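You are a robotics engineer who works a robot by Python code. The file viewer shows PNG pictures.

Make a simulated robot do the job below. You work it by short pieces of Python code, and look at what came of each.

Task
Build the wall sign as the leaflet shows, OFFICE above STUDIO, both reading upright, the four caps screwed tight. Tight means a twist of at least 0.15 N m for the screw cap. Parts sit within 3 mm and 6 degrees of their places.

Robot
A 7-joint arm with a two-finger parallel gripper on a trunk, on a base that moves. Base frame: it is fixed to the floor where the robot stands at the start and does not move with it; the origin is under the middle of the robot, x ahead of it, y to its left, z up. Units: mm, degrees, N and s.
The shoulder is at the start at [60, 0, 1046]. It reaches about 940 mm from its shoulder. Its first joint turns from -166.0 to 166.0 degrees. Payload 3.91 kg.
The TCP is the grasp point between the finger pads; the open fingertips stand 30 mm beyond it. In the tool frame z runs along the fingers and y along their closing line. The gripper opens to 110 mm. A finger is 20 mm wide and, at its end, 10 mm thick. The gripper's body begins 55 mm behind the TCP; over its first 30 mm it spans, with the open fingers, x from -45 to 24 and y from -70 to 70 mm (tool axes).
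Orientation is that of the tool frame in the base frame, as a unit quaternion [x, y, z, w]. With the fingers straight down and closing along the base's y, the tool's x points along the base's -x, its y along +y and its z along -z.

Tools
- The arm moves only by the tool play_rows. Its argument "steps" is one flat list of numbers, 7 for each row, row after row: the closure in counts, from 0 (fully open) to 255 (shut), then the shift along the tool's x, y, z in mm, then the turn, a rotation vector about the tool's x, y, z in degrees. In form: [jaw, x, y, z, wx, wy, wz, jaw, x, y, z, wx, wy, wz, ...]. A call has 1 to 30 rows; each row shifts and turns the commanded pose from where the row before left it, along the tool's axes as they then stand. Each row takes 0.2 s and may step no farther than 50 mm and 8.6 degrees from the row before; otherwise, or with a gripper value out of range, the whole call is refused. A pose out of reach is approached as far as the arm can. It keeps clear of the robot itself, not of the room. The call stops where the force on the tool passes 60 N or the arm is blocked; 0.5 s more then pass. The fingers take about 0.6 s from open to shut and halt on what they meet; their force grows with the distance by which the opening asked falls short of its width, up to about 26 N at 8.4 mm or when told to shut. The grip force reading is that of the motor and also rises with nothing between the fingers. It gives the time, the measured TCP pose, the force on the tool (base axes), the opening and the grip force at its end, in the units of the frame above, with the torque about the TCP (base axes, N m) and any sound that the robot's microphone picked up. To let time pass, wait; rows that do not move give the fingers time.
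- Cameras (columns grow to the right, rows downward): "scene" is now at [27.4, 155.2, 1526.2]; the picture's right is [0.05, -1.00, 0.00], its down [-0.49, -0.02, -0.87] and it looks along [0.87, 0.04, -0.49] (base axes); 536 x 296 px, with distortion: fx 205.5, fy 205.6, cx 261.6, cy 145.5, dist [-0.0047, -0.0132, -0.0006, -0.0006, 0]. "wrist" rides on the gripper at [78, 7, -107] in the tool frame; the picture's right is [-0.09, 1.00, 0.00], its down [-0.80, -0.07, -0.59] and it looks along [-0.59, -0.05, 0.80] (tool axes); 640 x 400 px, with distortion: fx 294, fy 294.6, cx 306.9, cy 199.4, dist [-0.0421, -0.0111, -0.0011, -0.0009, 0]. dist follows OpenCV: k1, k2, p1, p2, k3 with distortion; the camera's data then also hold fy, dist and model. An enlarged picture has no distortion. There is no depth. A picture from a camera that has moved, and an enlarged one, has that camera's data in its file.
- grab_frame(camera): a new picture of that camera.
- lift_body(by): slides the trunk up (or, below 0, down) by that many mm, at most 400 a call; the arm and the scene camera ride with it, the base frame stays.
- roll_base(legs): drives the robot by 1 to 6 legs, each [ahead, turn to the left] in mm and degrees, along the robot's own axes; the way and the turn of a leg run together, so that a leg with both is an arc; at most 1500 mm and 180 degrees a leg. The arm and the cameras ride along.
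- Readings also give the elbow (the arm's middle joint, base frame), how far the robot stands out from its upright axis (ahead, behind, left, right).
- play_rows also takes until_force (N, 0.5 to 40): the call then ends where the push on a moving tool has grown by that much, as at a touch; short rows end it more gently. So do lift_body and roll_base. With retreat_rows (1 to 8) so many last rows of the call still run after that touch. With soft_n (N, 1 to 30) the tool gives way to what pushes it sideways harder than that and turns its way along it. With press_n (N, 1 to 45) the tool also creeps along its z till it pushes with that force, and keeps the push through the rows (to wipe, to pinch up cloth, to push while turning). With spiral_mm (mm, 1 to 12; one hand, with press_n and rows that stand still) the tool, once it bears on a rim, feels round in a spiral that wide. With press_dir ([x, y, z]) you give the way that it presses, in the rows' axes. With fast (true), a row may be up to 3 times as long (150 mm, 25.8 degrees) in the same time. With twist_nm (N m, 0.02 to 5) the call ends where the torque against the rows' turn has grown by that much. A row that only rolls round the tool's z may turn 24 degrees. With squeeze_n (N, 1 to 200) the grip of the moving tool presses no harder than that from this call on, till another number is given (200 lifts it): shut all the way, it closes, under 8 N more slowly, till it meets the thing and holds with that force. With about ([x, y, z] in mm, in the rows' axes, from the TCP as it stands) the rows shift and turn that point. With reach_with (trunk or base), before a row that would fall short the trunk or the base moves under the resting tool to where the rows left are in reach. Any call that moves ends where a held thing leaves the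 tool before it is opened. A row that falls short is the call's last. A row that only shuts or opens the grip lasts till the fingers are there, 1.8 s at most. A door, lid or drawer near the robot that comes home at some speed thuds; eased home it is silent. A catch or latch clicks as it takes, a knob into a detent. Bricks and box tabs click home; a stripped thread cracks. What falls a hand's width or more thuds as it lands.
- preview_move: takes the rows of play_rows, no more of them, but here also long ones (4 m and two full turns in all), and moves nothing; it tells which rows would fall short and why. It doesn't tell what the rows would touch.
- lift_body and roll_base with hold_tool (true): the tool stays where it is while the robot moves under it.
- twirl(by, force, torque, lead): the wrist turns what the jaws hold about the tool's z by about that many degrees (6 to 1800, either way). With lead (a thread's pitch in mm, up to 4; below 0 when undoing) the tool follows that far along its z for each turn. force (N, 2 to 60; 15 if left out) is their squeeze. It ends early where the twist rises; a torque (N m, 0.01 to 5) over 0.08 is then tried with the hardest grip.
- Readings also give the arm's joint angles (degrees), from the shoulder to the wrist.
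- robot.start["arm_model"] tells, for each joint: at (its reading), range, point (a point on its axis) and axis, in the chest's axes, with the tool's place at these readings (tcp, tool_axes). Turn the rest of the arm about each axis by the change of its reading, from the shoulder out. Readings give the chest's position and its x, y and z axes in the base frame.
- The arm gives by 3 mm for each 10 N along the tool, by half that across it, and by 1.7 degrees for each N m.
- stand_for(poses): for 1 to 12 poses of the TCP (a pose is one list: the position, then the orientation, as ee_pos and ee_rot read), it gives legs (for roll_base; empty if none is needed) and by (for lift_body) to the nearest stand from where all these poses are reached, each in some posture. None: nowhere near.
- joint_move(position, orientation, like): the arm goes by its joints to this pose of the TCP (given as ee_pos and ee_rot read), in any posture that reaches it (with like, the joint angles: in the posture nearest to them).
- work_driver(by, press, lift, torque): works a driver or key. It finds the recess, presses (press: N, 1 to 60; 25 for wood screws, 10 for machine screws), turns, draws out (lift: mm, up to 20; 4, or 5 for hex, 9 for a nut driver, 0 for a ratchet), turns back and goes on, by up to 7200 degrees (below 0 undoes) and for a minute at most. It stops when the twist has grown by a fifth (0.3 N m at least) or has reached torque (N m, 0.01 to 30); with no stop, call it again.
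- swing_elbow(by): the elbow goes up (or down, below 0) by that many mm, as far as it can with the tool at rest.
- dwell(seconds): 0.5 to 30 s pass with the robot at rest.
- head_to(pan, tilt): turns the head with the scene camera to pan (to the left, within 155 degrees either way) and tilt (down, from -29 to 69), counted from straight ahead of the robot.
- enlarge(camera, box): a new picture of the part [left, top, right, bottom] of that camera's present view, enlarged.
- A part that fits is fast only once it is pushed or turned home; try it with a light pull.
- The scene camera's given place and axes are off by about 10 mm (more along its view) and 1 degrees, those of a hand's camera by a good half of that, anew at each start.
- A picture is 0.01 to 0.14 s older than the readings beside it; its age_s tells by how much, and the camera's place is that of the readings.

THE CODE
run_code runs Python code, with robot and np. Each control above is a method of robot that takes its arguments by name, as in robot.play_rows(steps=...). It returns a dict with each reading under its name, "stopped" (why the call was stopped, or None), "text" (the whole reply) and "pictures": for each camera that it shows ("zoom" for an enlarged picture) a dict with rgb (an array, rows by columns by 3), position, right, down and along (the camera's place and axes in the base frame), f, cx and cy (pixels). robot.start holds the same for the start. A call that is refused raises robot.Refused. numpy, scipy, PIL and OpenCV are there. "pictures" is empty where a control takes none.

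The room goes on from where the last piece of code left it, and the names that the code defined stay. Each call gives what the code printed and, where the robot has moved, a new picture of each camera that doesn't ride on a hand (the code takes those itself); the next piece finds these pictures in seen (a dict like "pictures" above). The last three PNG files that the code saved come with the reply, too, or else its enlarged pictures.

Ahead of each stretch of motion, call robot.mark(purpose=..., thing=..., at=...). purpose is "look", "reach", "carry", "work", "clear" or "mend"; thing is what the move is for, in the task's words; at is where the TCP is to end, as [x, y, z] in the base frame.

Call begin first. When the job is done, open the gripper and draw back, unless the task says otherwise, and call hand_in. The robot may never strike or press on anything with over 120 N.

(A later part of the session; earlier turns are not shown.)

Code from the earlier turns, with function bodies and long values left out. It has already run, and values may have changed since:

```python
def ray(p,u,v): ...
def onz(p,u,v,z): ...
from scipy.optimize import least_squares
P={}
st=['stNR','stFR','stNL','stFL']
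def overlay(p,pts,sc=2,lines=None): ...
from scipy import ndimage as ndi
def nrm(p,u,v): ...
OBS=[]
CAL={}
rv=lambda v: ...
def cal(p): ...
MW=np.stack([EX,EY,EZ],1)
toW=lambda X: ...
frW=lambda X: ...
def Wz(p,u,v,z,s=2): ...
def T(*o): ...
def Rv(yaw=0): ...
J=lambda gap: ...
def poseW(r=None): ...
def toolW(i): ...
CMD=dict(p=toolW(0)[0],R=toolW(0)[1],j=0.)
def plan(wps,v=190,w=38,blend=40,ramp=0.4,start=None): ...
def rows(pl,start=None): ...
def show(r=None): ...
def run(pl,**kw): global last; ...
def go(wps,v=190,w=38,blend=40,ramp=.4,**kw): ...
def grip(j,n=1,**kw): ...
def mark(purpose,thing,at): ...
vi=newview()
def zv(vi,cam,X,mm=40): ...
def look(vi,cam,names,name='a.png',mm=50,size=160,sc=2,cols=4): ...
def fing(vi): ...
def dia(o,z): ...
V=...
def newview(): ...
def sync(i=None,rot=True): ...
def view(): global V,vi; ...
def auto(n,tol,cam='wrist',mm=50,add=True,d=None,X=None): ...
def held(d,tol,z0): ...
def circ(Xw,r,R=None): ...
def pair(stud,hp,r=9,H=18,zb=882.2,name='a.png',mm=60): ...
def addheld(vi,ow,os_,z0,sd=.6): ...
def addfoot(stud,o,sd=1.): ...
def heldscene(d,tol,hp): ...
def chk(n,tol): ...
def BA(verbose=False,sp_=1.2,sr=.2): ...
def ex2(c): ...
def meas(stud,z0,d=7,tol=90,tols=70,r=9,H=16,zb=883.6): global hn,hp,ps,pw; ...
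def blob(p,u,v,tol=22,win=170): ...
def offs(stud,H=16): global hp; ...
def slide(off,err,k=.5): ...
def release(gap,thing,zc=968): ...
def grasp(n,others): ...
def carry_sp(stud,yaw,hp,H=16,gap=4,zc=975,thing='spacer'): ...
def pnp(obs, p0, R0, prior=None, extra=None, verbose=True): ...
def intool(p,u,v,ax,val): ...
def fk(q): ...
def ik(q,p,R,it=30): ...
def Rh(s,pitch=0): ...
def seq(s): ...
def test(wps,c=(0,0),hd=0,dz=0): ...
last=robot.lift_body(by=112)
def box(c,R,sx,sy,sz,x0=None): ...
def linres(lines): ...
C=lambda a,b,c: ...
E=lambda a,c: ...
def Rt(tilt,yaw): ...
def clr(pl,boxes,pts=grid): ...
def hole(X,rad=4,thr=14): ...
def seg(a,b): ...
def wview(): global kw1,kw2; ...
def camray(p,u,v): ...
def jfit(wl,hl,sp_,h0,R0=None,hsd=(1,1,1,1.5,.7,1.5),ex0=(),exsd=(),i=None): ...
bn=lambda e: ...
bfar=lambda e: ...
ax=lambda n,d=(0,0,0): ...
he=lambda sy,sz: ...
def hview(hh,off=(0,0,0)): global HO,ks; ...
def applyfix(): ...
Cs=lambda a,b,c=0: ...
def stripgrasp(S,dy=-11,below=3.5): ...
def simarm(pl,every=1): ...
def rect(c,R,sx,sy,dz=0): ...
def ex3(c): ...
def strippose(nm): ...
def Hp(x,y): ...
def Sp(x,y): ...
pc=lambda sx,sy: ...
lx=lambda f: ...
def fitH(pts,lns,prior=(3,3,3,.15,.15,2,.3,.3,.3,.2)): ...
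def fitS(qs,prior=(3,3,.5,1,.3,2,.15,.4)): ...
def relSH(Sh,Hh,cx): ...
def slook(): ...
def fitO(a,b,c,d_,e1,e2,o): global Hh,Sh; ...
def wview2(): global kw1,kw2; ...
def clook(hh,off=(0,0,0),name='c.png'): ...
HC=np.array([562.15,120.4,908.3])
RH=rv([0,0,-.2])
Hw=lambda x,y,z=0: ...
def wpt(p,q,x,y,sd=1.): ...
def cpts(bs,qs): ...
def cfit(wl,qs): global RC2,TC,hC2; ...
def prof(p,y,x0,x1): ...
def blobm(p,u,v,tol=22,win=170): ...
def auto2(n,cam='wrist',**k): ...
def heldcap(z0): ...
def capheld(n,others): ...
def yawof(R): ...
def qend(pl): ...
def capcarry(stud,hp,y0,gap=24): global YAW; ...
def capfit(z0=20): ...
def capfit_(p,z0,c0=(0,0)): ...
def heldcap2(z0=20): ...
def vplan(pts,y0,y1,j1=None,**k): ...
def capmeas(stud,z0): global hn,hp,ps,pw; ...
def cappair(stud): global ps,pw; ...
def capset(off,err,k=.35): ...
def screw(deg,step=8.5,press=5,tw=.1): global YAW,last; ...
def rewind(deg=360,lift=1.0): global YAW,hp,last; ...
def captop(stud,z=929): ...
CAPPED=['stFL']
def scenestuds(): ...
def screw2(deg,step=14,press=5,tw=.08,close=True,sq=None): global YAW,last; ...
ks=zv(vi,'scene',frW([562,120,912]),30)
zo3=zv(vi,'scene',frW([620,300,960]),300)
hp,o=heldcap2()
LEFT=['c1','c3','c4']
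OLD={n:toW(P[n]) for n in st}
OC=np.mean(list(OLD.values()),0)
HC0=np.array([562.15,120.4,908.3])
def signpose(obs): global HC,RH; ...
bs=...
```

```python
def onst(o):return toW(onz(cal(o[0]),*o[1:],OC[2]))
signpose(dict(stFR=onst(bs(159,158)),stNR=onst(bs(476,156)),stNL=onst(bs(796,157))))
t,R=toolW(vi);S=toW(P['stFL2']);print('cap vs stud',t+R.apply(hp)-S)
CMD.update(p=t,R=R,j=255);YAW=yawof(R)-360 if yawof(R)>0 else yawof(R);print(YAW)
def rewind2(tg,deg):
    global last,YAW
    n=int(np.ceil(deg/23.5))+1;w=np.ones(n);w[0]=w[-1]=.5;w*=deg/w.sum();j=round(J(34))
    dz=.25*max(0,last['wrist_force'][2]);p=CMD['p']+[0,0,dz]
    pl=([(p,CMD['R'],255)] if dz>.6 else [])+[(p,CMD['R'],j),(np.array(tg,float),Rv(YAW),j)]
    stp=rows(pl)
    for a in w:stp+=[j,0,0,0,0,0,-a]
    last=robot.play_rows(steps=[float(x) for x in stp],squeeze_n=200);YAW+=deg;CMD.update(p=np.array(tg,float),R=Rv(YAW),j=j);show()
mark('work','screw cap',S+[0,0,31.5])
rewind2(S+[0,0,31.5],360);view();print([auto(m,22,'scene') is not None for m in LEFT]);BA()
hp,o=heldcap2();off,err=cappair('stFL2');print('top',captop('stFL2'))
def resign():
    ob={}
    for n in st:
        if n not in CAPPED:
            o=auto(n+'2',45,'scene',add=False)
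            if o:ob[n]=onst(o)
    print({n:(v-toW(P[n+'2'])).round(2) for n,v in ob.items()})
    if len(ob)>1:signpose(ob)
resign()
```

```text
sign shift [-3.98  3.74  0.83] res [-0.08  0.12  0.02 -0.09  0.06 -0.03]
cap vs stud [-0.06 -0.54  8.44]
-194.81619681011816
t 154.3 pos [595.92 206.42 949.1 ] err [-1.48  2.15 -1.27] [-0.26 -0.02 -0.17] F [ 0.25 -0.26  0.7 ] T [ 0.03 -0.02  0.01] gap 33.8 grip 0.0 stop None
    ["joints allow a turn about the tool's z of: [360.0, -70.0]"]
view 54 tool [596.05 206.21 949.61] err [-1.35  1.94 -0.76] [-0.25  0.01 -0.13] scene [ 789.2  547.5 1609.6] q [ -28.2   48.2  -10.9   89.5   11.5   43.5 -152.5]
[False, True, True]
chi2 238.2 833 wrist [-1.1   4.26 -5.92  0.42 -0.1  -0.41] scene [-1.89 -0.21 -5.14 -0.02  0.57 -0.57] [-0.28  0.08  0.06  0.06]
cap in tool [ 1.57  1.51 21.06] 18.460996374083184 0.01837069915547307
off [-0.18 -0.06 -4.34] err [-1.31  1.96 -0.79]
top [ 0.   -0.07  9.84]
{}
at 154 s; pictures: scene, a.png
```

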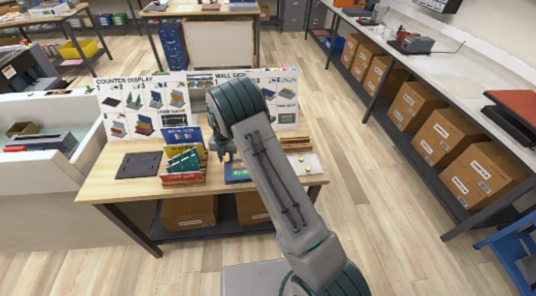

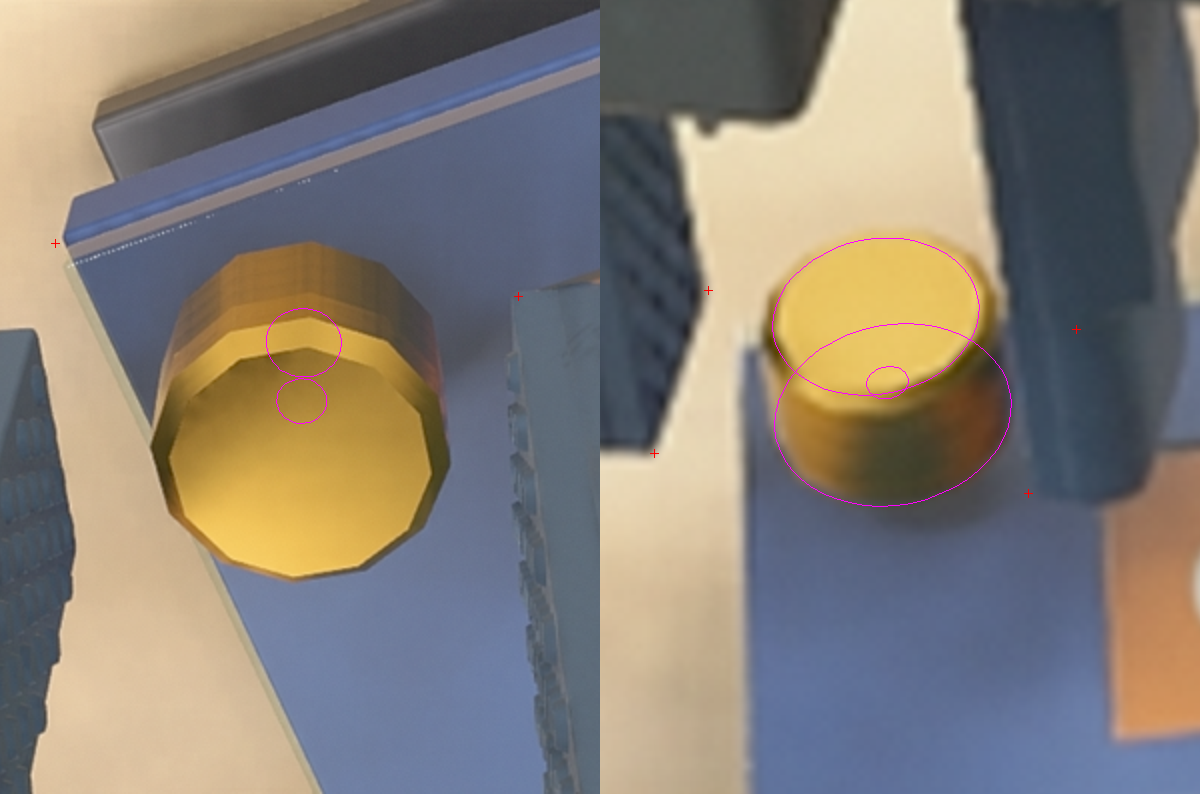

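```python
def centre(k=.9):
    if np.hypot(*hp[:2])>.9:run([(CMD['p']+CMD['R'].apply([hp[0]*k,hp[1]*k,0]),CMD['R'],CMD['j'])])
centre()
d=screw2(300,step=10.5,press=4);view();hp,o=heldcap2();off,err=cappair('stFL2')
```

```text
t 154.8 pos [597.24 204.92 950.2 ] err [-1.18  2.33 -0.17] [-0.26 -0.02 -0.08] F [-0.24 -1.18 -0.4 ] T [-0.02  0.02  0.  ] gap 33.8 grip 0.1 stop None
    ["joints allow a turn about the tool's z of: [360.0, -70.0]"]
turned 300 yaw -134.81619681011816
t 161.8 pos [599.21 202.58 948.3 ] err [ 0.79 -0.02  1.1 ] [-0.1   0.05 -0.2 ] F [-0.92 -0.01  4.4 ] T [-0.01  0.07  0.02] gap 20.8 grip 25.6 stop None
    ["joints allow a turn about the tool's z of: [60.0, -360.0]"]
view 55 tool [598.19 204.04 948.15] err [-0.23  1.44  0.95] [-0.07 -0.03 -0.15] scene [ 789.   548.1 1609.7] q [-56.2  65.5 -59.5  89.4  61.8  62.7 115.6]
cap in tool [ 0.11 -0.08 20.91] 18.482647291833864 0.02529284114176633
off [ 0.83 -0.15 -5.63] err [-0.23  1.44  0.95]
at 162 s; pictures: scene, a.png
```

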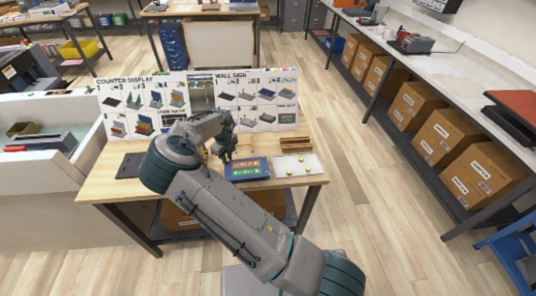

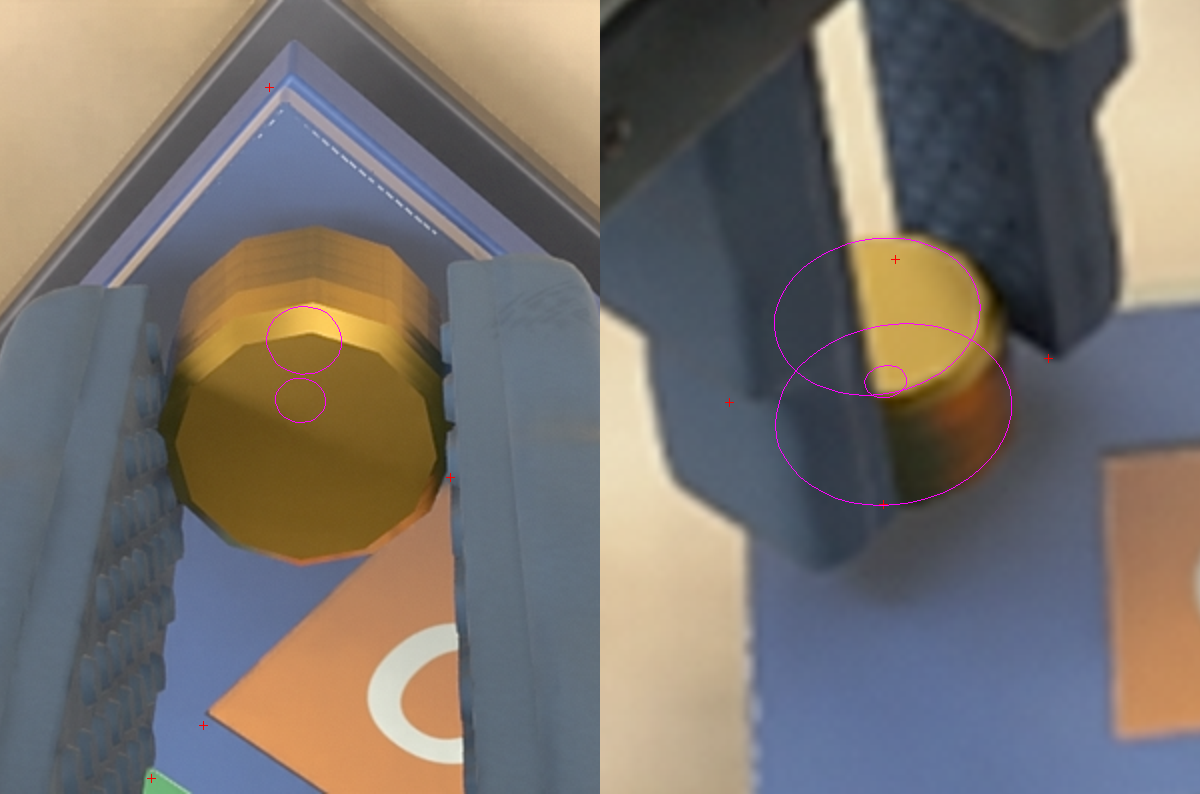

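```python
tg=CMD['p'].copy();tg[2]=S[2]+30.5
rewind2(tg,310);view();hp,o=heldcap2();centre()
d=screw2(320,step=9,press=8);view();hp,o=heldcap2();off,err=cappair('stFL2');print(last['text'])
```

```text
t 166.2 pos [596.51 203.85 950.5 ] err [-1.91  1.25  1.13] [ 0.07 -0.09  0.21] F [-0.25  0.26  1.1 ] T [ 0.    0.01 -0.04] gap 35.0 grip 0.0 stop None
    ["joints allow a turn about the tool's z of: [360.0, -60.0]"]
view 56 tool [596.56 204.29 949.94] err [-1.86  1.69  0.57] [ 0.04 -0.08  0.25] scene [ 789.4  547.6 1609.6] q [ -16.7   47.9    5.6   89.4   -6.    43.  -150.4]
cap in tool [-0.21  0.45 22.26] 18.297189779147256 0.015172946956104383
Traceback (most recent call last):
  File "code110", line 4, in <module>
    d=screw2(320,step=9,press=8);view();hp,o=heldcap2();off,err=cappair('stFL2');print(last['text'])
  File "code105", line 16, in screw2
    last=robot.play_rows(steps=([255,0,0,0,0,0,0] if close else [])+[255,0,0,0,0,0,deg/n]*n,twist_nm=tw,**kw)
Refused: steps must be a list of 7 to 210 entries
at 166 s; pictures: scene, 888_zoom.png
```

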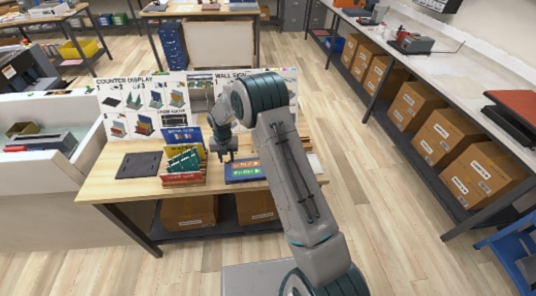

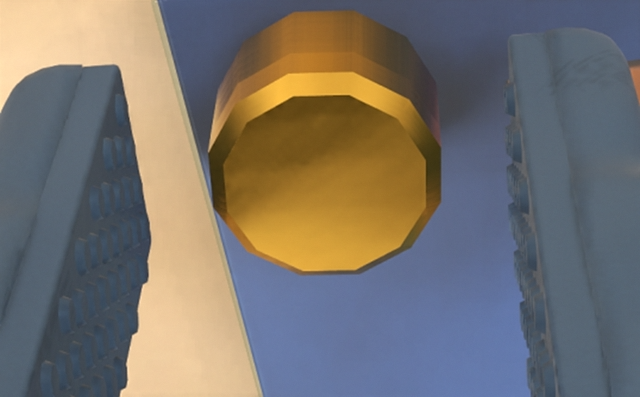

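```python
print('top',captop('stFL2'))
d=screw2(290,step=10,press=8);view();hp,o=heldcap2();off,err=cappair('stFL2')
```

```text
top [ 0.   -0.32  9.13]
turned 290 yaw -114.81619681011816
t 173.2 pos [596.91 205.3  948.7 ] err [-1.51  2.7   1.67] [0.18 0.18 0.41] F [-1.37  0.28  6.7 ] T [0.01 0.03 0.  ] gap 20.7 grip 26.3 stop None
    ["joints allow a turn about the tool's z of: [80.0, -350.0]"]
view 57 tool [597.39 205.11 949.01] err [-1.03  2.51  1.99] [0.21 0.2  0.35] scene [ 789.   548.4 1609.6] q [-51.9  60.4 -50.7  89.1  53.4  57.4  99.4]
cap in tool [-0.51 -0.11 22.04] 18.3276919523754 0.017311589028521368
off [-0.44  0.55 -5.9 ] err [-1.03  2.51  1.99]
at 173 s; pictures: scene, a.png
```

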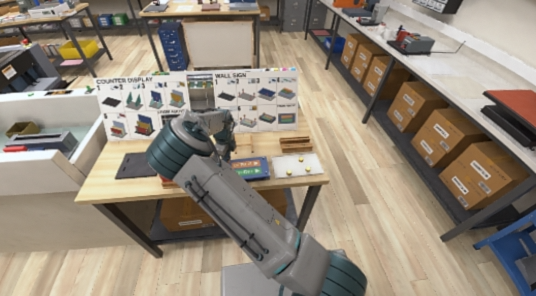

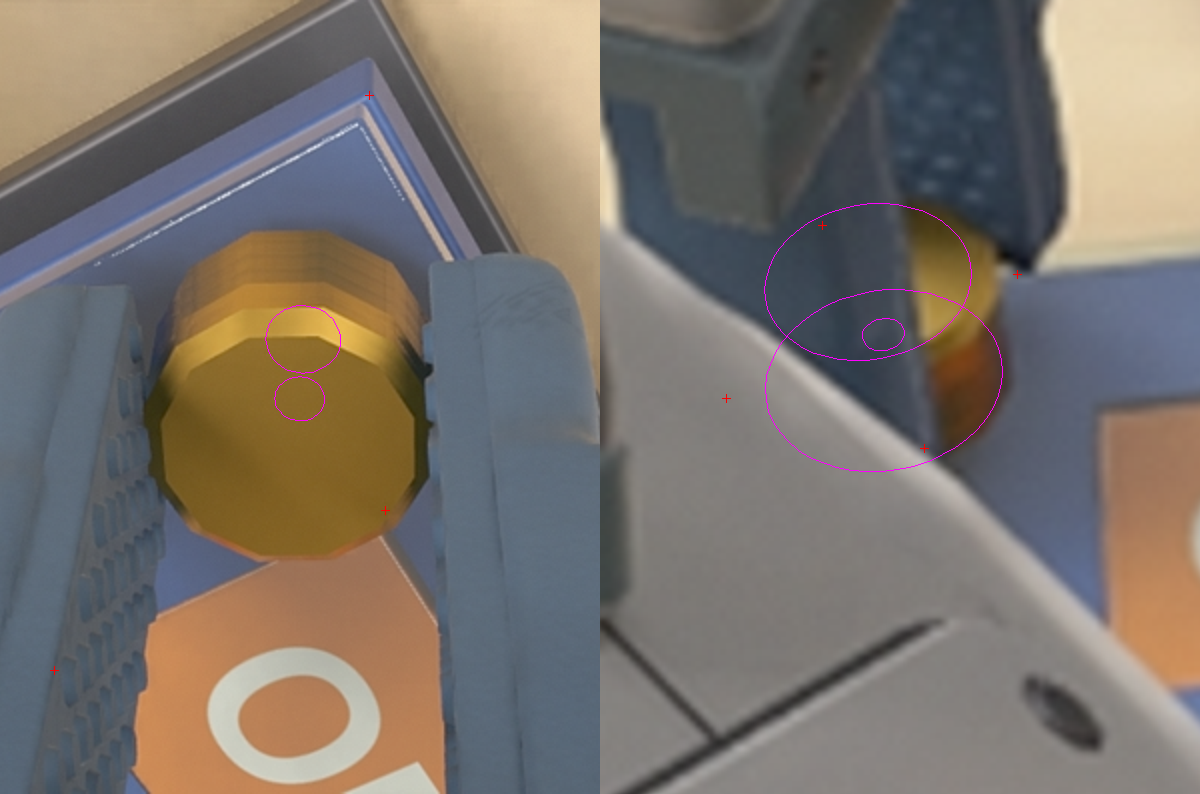

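```python
d=screw2(56,step=8,press=8,close=False)
```

```text
turned 56 yaw -170.81619681011816
t 175.0 pos [596.95 205.49 948.5 ] err [-1.47  2.9   1.95] [-0.16  0.17 -0.07] F [-0.45 -0.21  7.8 ] T [ 0.09 -0.02  0.05] gap 20.7 grip 25.6 stop None
    ["joints allow a turn about the tool's z of: [20.0, -360.0]"]
at 175 s; pictures: scene
```

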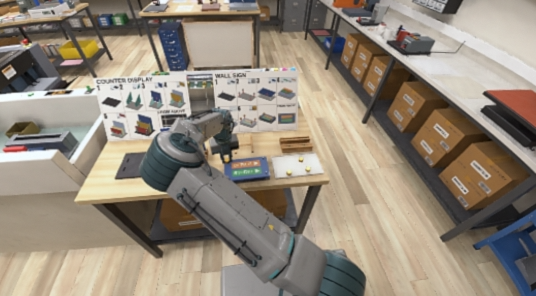

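```python
tg=CMD['p'].copy();tg[2]=S[2]+28.5
rewind2(tg,240);view();hp,o=heldcap2();print('top',captop('stFL2'));centre()
d=screw2(230,step=8,press=10);view();hp,o=heldcap2();off,err=cappair('stFL2')
```

```text
t 178.6 pos [596.16 204.64 948.1 ] err [-2.26  2.04  0.73] [0.06 0.22 0.32] F [-0.03  0.82 -0.2 ] T [0.01 0.01 0.01] gap 33.9 grip 0.0 stop None
    ["joints allow a turn about the tool's z of: [260.0, -160.0]"]
view 58 tool [596.42 204.34 947.44] err [-2.    1.74  0.07] [-0.02  0.18  0.35] scene [ 789.3  547.6 1609.7] q [-27.1  48.5  -9.8  89.3  10.7  43.3 -56.7]
cap in tool [-1.26 -0.47 19.74] 18.645766163273 0.01634845212356506
top None
t 179.1 pos [598.35 206.33 946.7 ] err [-0.87  2.82 -0.67] [0.03 0.11 0.1 ] F [ 0.18  0.88 -0.5 ] T [ 0.01  0.01 -0.01] gap 33.9 grip 0.1 stop None
    ["joints allow a turn about the tool's z of: [260.0, -160.0]"]
turned 20.122962242953868 yaw 49.060840946927975
t 181.4 pos [597.18 205.14 946.9 ] err [-2.04  1.63  0.15] [ 0.05 -0.15  0.1 ] F [-1.58  0.74  0.6 ] T [-0.06  0.   -0.04] gap 20.8 grip 25.8 stop stopped in row 4: the torque grew by the amount asked; the commanded pose is now the measured one
    ["joints allow a turn about the tool's z of: [240.0, -180.0]", 'stopped in row 4: the torque grew by the amount asked; the commanded pose is now the measured one']
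view 59 tool [597.04 204.87 946.86] err [-2.19  1.36  0.11] [ 0.03 -0.1   0.08] scene [ 789.1  548.  1609.5] q [-30.   48.9 -14.1  89.3  15.5  43.7 -39.7]
cap in tool [ 0.1  -0.06 20.31] 18.56489074434018 0.016964527053496603
off [-0.33  0.5  -6.32] err [-2.19  1.36  0.11]
at 181 s; pictures: scene, a.png
```

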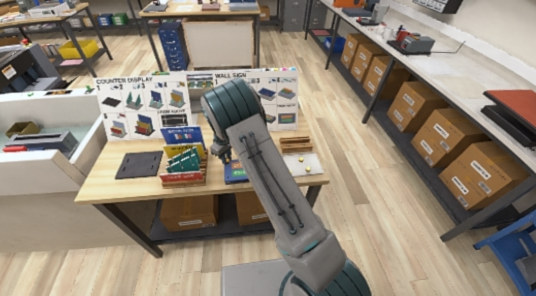

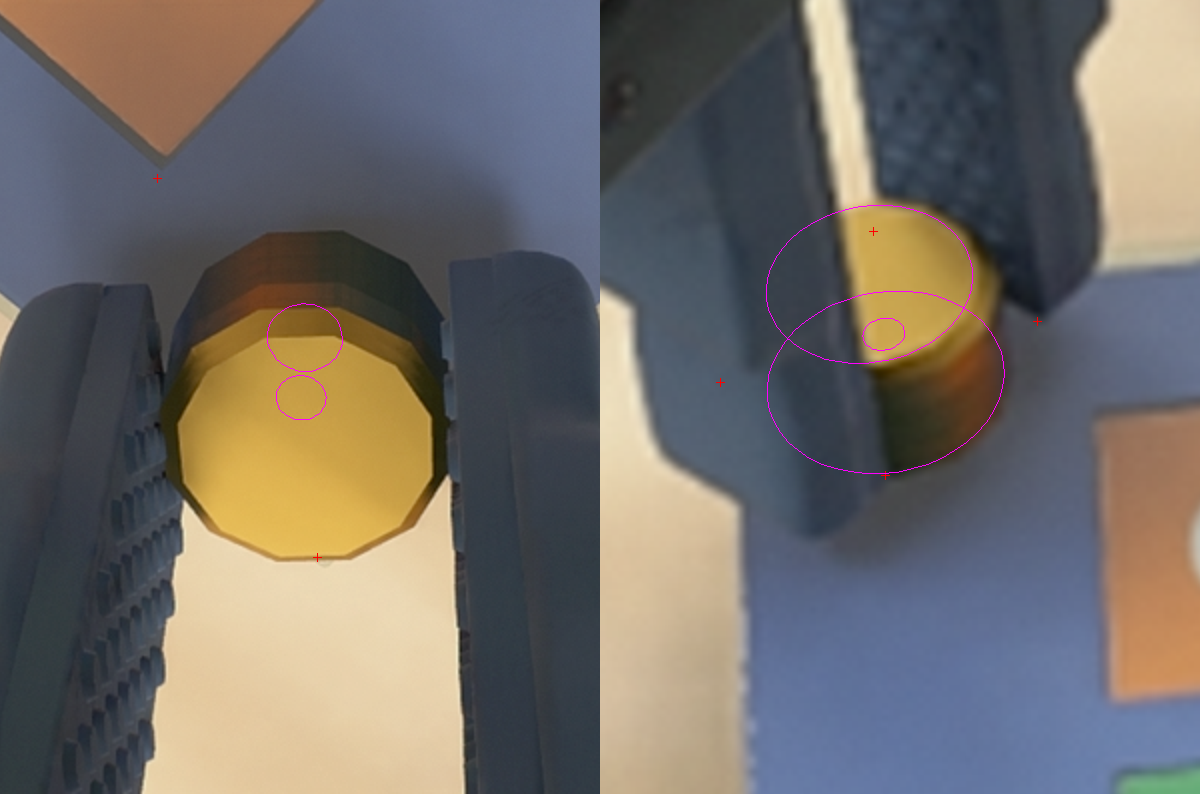

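```python
print(robot.grab_frame(camera='wrist').keys())
CMD['p']=toolW(vi)[0]
def capang():
    t,R=toolW(vi);p=zv(vi,'wrist',frW(t+R.apply(hp)),36)
    im=p['rgb'].astype(float).sum(2);RwM=CAL['Rw'].as_matrix();a=np.radians(np.arange(0,360,1.));rs=np.arange(8.6,10.0,.01)
    X=np.stack([hp[0]+np.outer(np.cos(a),rs),hp[1]+np.outer(np.sin(a),rs),np.full((len(a),len(rs)),hp[2])],-1);q=(X-CAL['tw'])@RwM
    g=np.abs(ndi.gaussian_filter1d(ndi.map_coordinates(im,[q[...,1]/q[...,2]*p['f']*CAL['kw']+p['cy'],q[...,0]/q[...,2]*p['f']*CAL['kw']+p['cx']],order=1),6,axis=1,order=1))
    r=rs[g.argmax(1)];r=r-ndi.uniform_filter1d(r,30,mode='wrap');return round(np.degrees(np.angle((r*np.exp(12j*a)).sum()))/12,2)
print('cap angle in hand',capang());w_before=V['wrist'];v_before=vi
d=screw2(9,step=2.25,press=10,tw=.26,close=False);view();hp,o=heldcap2();print('cap angle in hand',capang());off,err=cappair('stFL2')
```

```text
dict_keys(['stopped', 'text', 'taken', 'pictures'])
cap angle in hand -12.08
turned 9 yaw 40.060840946927975
t 182.6 pos [597.36 205.   946.8 ] err [0.32 0.13 2.35] [0.16 0.04 0.72] F [-2.5  -1.22  9.4 ] T [-0.05  0.03  0.09] gap 20.8 grip 25.6 stop None
    ["joints allow a turn about the tool's z of: [230.0, -190.0]"]
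view 60 tool [597.35 204.67 947.26] err [ 0.32 -0.2   2.81] [0.17 0.06 0.68] scene [ 788.6  548.7 1609.8] q [-31.1  49.3 -15.8  89.1  17.6  44.1 -32.7]
cap in tool [ 0.05 -0.04 20.27] 18.571269827911806 0.018210122967720288
cap angle in hand -12.4
off [-0.1   0.43 -5.88] err [ 0.32 -0.2   2.81]
at 183 s; pictures: scene, a.png
```

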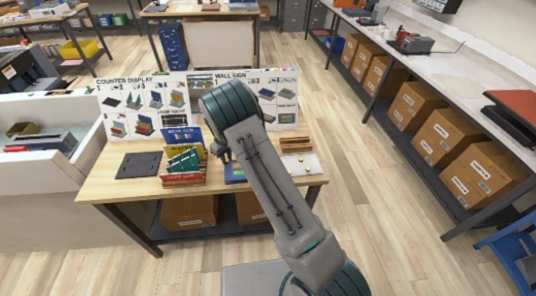

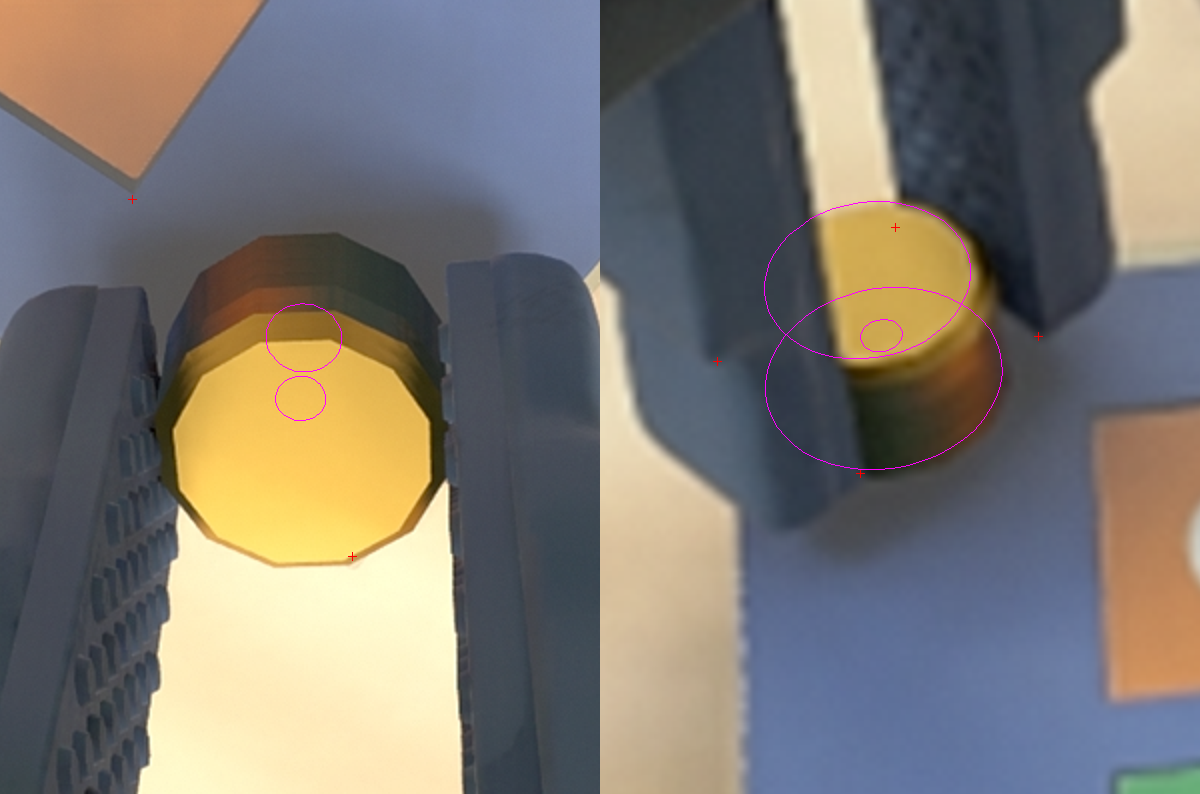

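```python
d=screw2(24,step=3,press=12,tw=.19,close=False);view();hp,o=heldcap2();print('cap angle in hand',capang());off,err=cappair('stFL2')
```

```text
turned 24 yaw 16.060840946927975
t 184.6 pos [597.73 204.31 945.  ] err [ 0.69 -0.55  2.4 ] [0.49 0.02 0.53] F [-1.57 -0.19  9.6 ] T [-0.07  0.07  0.17] gap 20.6 grip 25.9 stop None
    ["joints allow a turn about the tool's z of: [210.0, -220.0]"]
view 61 tool [597.8  204.81 945.43] err [ 0.77 -0.06  2.83] [0.44 0.09 0.56] scene [ 788.6  548.8 1609.8] q [-34.2  50.3 -20.8  89.   23.3  45.  -12.9]
cap in tool [ 0.76 -0.04 18.81] 18.777411486015104 0.024160908090521183
cap angle in hand 4.63
off [-0.36  0.53 -6.24] err [ 0.77 -0.06  2.83]
at 185 s; pictures: scene, a.png
```

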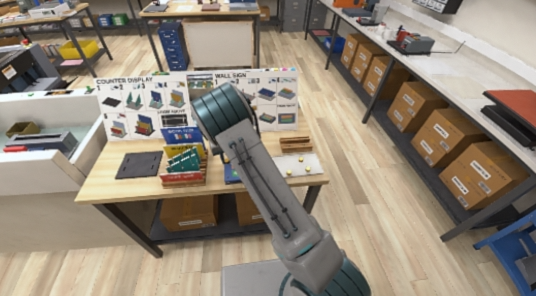

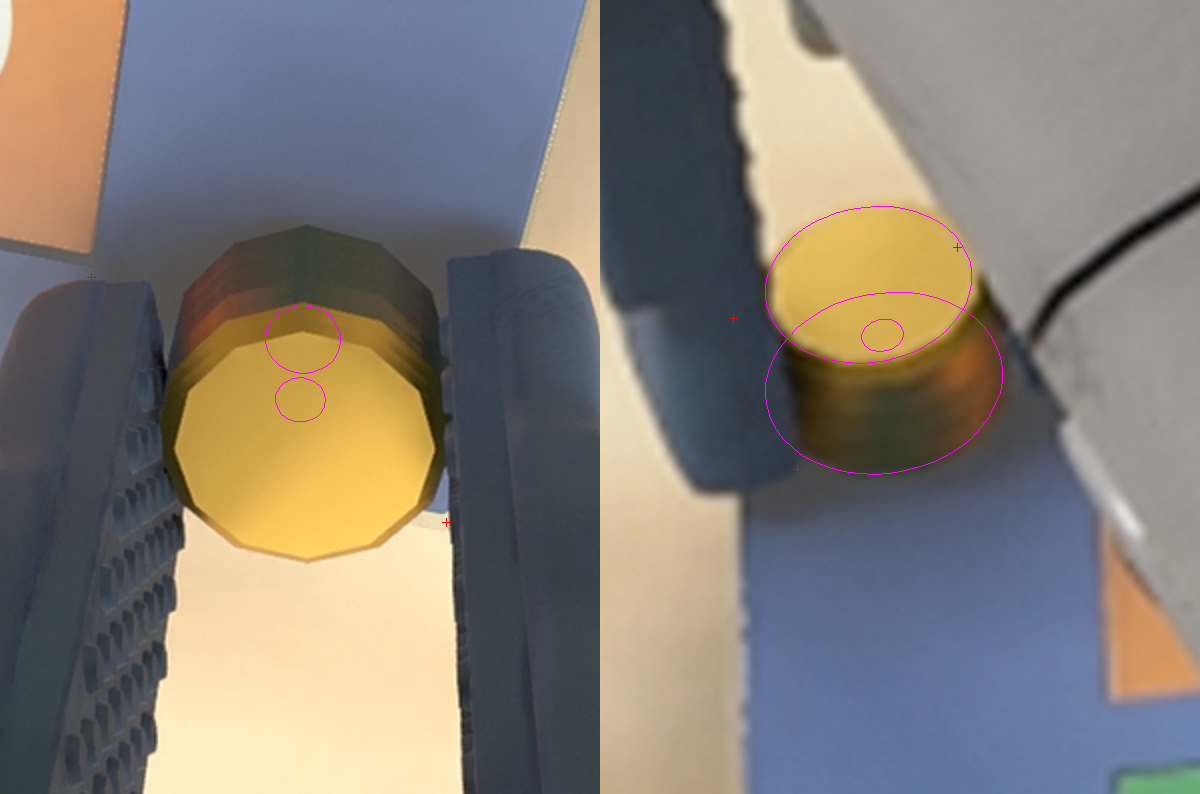

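```python
def tighten(deg,press=5,step=2,pre=1):
    global last,YAW
    n=int(np.ceil(deg/step))
    last=robot.play_rows(steps=[255,0,0,0,0,0,0]*pre+[255,0,0,0,0,0,deg/n]*n,twist_nm=.33,press_n=press)
    YAW-=deg;CMD['R']=CMD['R']*rv([0,0,deg]);CMD['p']=np.array([CMD['p'][0],CMD['p'][1],poseW()[0][2]-.25*last['wrist_force'][2]]);show()
    if last['stopped']:YAW=YAW+(yawof(poseW()[1])-YAW+180)%360-180;CMD.update(p=poseW()[0],R=poseW()[1])
tighten(12,5,pre=2);view();hp,o=heldcap2();print('cap angle in hand',capang());off,err=cappair('stFL2')
```

```text
t 186.5 pos [598.   204.15 944.6 ] err [ 0.97 -0.71  0.77] [ 0.24 -0.1   0.7 ] F [ 0.13 -0.84  3.1 ] T [-0.05  0.01  0.21] gap 21.3 grip 25.9 stop None
    ["joints allow a turn about the tool's z of: [200.0, -230.0]"]
view 62 tool [598.15 204.82 945.08] err [ 1.11 -0.05  1.26] [ 0.3  -0.01  0.71] scene [ 789.1  547.8 1609.7] q [-35.9  50.8 -23.4  89.1  25.9  45.5  -2.8]
cap in tool [ 1.03 -0.04 18.41] 18.83426425317317 0.022023766064243944
cap angle in hand -4.99
off [-0.27  0.6  -6.2 ] err [ 1.11 -0.05  1.26]
at 186 s; pictures: scene, a.png
```

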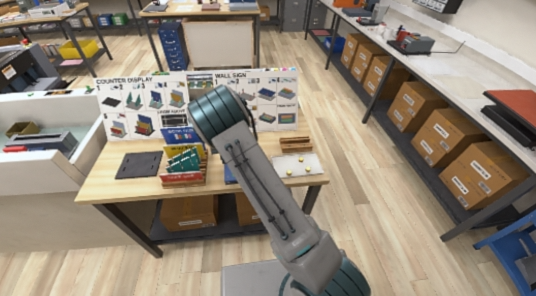

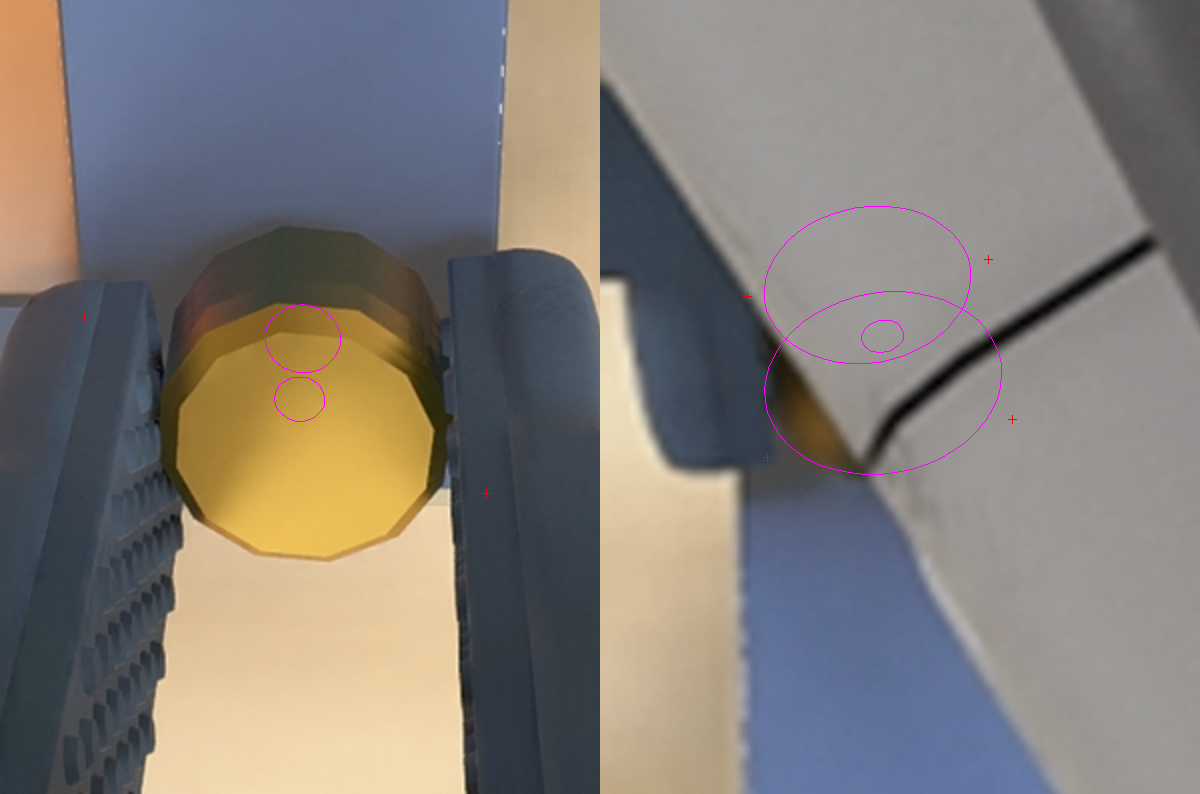

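```python
def capleave():
    global YAW
    dz=.25*max(0,last['wrist_force'][2]);p=CMD['p']+[0,0,dz]
    mark('clear','screw cap',[p[0],p[1],975]);run([(p,CMD['R'],J(34))])
def capreach(n,yaw):
    global YAW
    p=CMD['p'].copy();tg=toW(P[n])+[0,0,21.3]
    pl=vplan([[p[0],p[1],978],[tg[0],tg[1],975],tg],YAW,yaw,zfree=940,blend=18,ramp=.8);print(len(pl),robot.preview_move(steps=rows(pl))['text'])
    mark('reach','screw cap',tg);run(pl);YAW=yaw;view()
capleave();view();t,R=toolW(vi);CMD['p']=(CMD['p']+t)/2;CMD['p'][2]=t[2]
capreach('c4',90)
print([auto2(m,mm=70) is not None for m in LEFT],[auto2(m,'scene') is not None for m in('c1','c3')]);BA();resign()
hp,o=heldcap2();overlay(cal(V['wrist']),[],1).save('a.png')
ks=zv(vi,'scene',frW([558,122,912]),30);overlay(cal(ks),[P[n+'2'] for n in st],2).save('b.png');print(captop('stFL2'))
```

```text
t 187.0 pos [598.75 205.33 944.1 ] err [ 1.72  0.46 -0.5 ] [ 0.32 -0.02  0.54] F [-0.92  0.5   0.7 ] T [ 0.01 -0.01  0.01] gap 33.9 grip 0.0 stop None
    ["joints allow a turn about the tool's z of: [200.0, -230.0]"]
view 63 tool [598.08 205.85 943.4 ] err [ 1.05  0.98 -1.2 ] [0.32 0.01 0.47] scene [ 789.3  547.6 1609.7] q [-36.   50.9 -23.4  89.1  26.   45.4  -2.5]
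15 every row is in reach
t 190.4 pos [ 591.92 -129.6   920.4 ] err [2.53 0.68 2.51] [-0.11  0.01  0.27] F [-0.06  0.22  0.9 ] T [-0.03  0.03 -0.02] gap 33.9 grip 0.0 stop None
    ["joints allow a turn about the tool's z of: [320.0, -110.0]"]
view 64 tool [ 591.44 -129.63  919.5 ] err [2.05 0.65 1.61] [-0.08  0.09  0.26] scene [ 789.   547.7 1609.2] q [  12.8   48.1   -1.9   95.4    2.3   36.7 -106. ]
[False, True, True] [True, True]
chi2 275.5 901 wrist [-1.07  4.26 -5.94  0.42 -0.1  -0.41] scene [-1.93 -0.16 -5.12 -0.01  0.57 -0.56] [-0.28  0.11  0.07  0.07]
big (64, 'scene', 'c1') [ 3.11 -1.37] [ 1.02 -0.45]
{'stNR': array([ 0.69, -0.92, -0.01]), 'stFR': array([ 0.68, -0.78,  0.01]), 'stNL': array([ 0.24, -0.66, -0.01])}
sign shift [-3.5   2.98  0.96] res [-0.04  0.07 -0.02  0.12  0.06 -0.19]
cap in tool [-0.12  2.34 22.43] 18.275265739340018 0.016652009701592974
[0.   0.29 7.49]
at 190 s; pictures: scene, a.png, b.png
```

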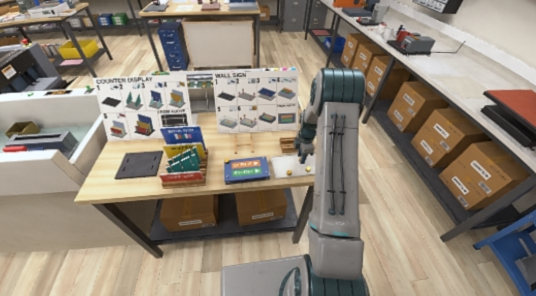

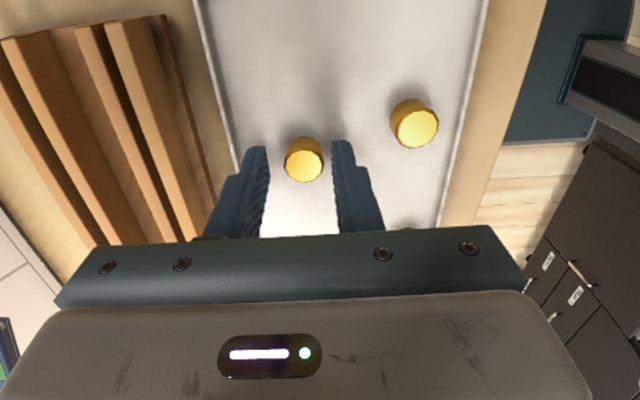

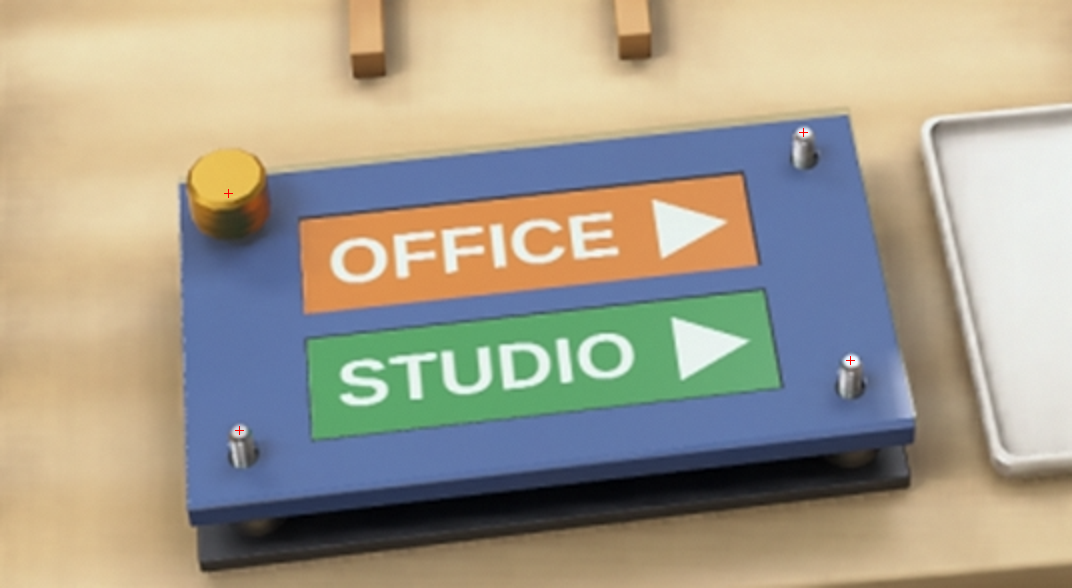

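```python
OBS[:]=[x for x in OBS if x[:3]!=(vi,'scene','c1')];BA();resign()
CMD['p']=CMD['p']+[1.3,.4,1.0];CMD['R']=rv([0,0,.3])*CMD['R']
grip(255);view();hp,o=heldcap2();LEFT.remove('c4')
def capcarry(stud,hp,y0,gap=4.5):
    global YAW
    p=CMD['p'].copy();y=y0+60
    for _ in range(4):
        tg=toW(P[stud])+[0,0,14+gap]-Rv(y).apply(hp)
        pl=vplan([[p[0],p[1],975],[tg[0],tg[1],980],tg],y0,y,ramp=.8);q,e=qend(pl);YAW=y;y=y+(q[6]+160)
    print(len(pl),YAW,q,robot.preview_move(steps=rows(pl[-30:]))['text'])
    mark('carry','screw cap',tg-[0,0,gap+2]);run(pl);view()
    print([auto(m,22,'scene') is not None for m in LEFT]);BA()
capcarry('stNR2',hp,YAW);off,err=cappair('stNR2')
```

```text
chi2 255.3 899 wrist [-1.09  4.25 -5.94  0.42 -0.1  -0.41] scene [-1.88 -0.2  -5.12 -0.02  0.57 -0.57] [-0.28  0.1   0.06  0.06]
{'stNR': array([-0.24,  0.68, -0.01]), 'stFR': array([-0.05,  0.77,  0.01]), 'stNL': array([-0.28,  0.73, -0.01])}
sign shift [-3.71  3.72  1.  ] res [ 0.1   0.03 -0.1  -0.    0.   -0.03]
t 191.0 pos [ 592.06 -129.43  920.3 ] err [1.36 0.46 1.41] [-0.1   0.13 -0.03] F [ 0.02  0.1  -0.1 ] T [-0.   -0.01  0.03] gap 20.7 grip 25.8 stop None
    ['mean force: [-0.1, 0.18, 0.26]', "joints allow a turn about the tool's z of: [320.0, -110.0]"]
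view 65 tool [ 591.57 -129.45  919.36] err [0.87 0.44 0.47] [-0.07  0.16 -0.04] scene [ 789.1  547.6 1609.2] q [  12.8   48.1   -1.9   95.4    2.3   36.7 -106. ]
cap in tool [-0.01 -0.07 22.27] 18.295957513187066 0.020058464900909456
17 184.00906613483468 [  10.81   36.87   19.88  114.1   -22.22   32.68 -159.71] every row is in reach
t 194.9 pos [520.63  41.02 956.4 ] err [ 0.48 -2.07 -3.25] [ 0.4  -0.11  0.02] F [-0.48 -0.82 -0.9 ] T [-0.    0.04  0.  ] gap 20.7 grip 26.7 stop None
    ["joints allow a turn about the tool's z of: [360.0, -50.0]"]
view 66 tool [521.04  41.5  957.2 ] err [ 0.89 -1.6  -2.45] [ 0.31 -0.09 -0.04] scene [ 789.2  547.3 1609.8] q [  12.9   37.5   21.9  114.3  -24.4   32.6 -158. ]
[True, True]
chi2 259.3 915 wrist [-1.09  4.25 -5.94  0.42 -0.09 -0.41] scene [-1.87 -0.19 -5.12 -0.02  0.57 -0.57] [-0.28  0.1   0.06  0.06]
off [ 0.96 -1.39  2.03] err [ 0.9  -1.58 -2.47]
at 195 s; pictures: scene, a.png
```

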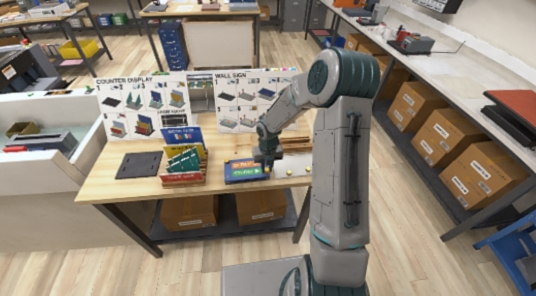

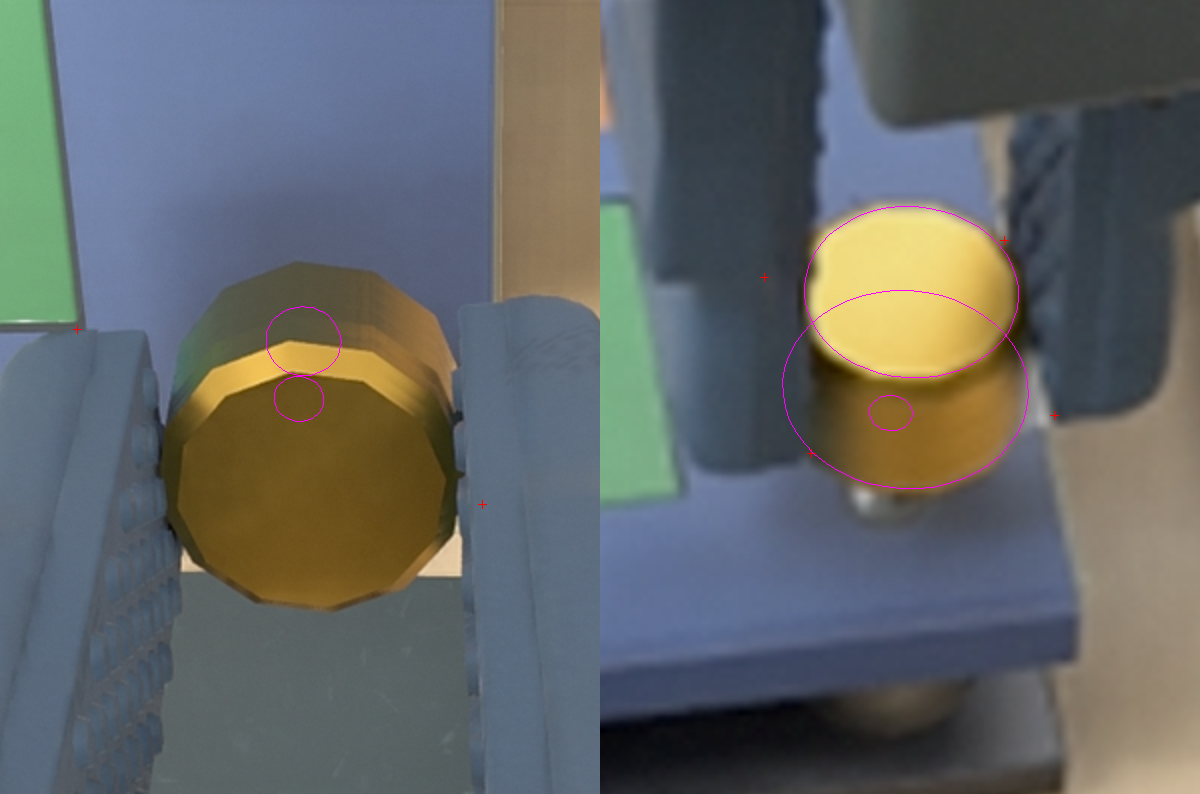

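```python
capset(off,err,.3);print([auto(m,22,'scene') is not None for m in LEFT]);BA();off,err=cappair('stNR2')
```

```text
t 196.7 pos [520.24  43.05 953.  ] err [ 0.77 -0.97  4.52] [ 0.24 -0.1   0.02] F [ 0.2  -0.04 -2.  ] T [0.01 0.01 0.02] gap 20.7 grip 25.5 stop stopped in row 7: the force on the tool changed by as much as was asked; the commanded pose now lies on the row's line, as far along as the tool got
    ["joints allow a turn about the tool's z of: [360.0, -50.0]", "stopped in row 7: the force on the tool changed by as much as was asked; the commanded pose now lies on the row's line, as far along as the tool got"]
view 67 tool [520.17  43.39 953.44] err [ 0.7  -0.62  0.44] [ 0.21 -0.09 -0.05] scene [ 789.2  547.3 1609.8] q [  12.4   37.9   21.6  114.5  -24.8   32.  -157.5]
[True, True]
chi2 260.2 925 wrist [-1.09  4.25 -5.94  0.42 -0.1  -0.41] scene [-1.86 -0.19 -5.11 -0.02  0.57 -0.57] [-0.28  0.1   0.06  0.06]
off [ 0.09  0.38 -1.73] err [ 0.72 -0.66  0.43]
at 197 s; pictures: scene, a.png
```

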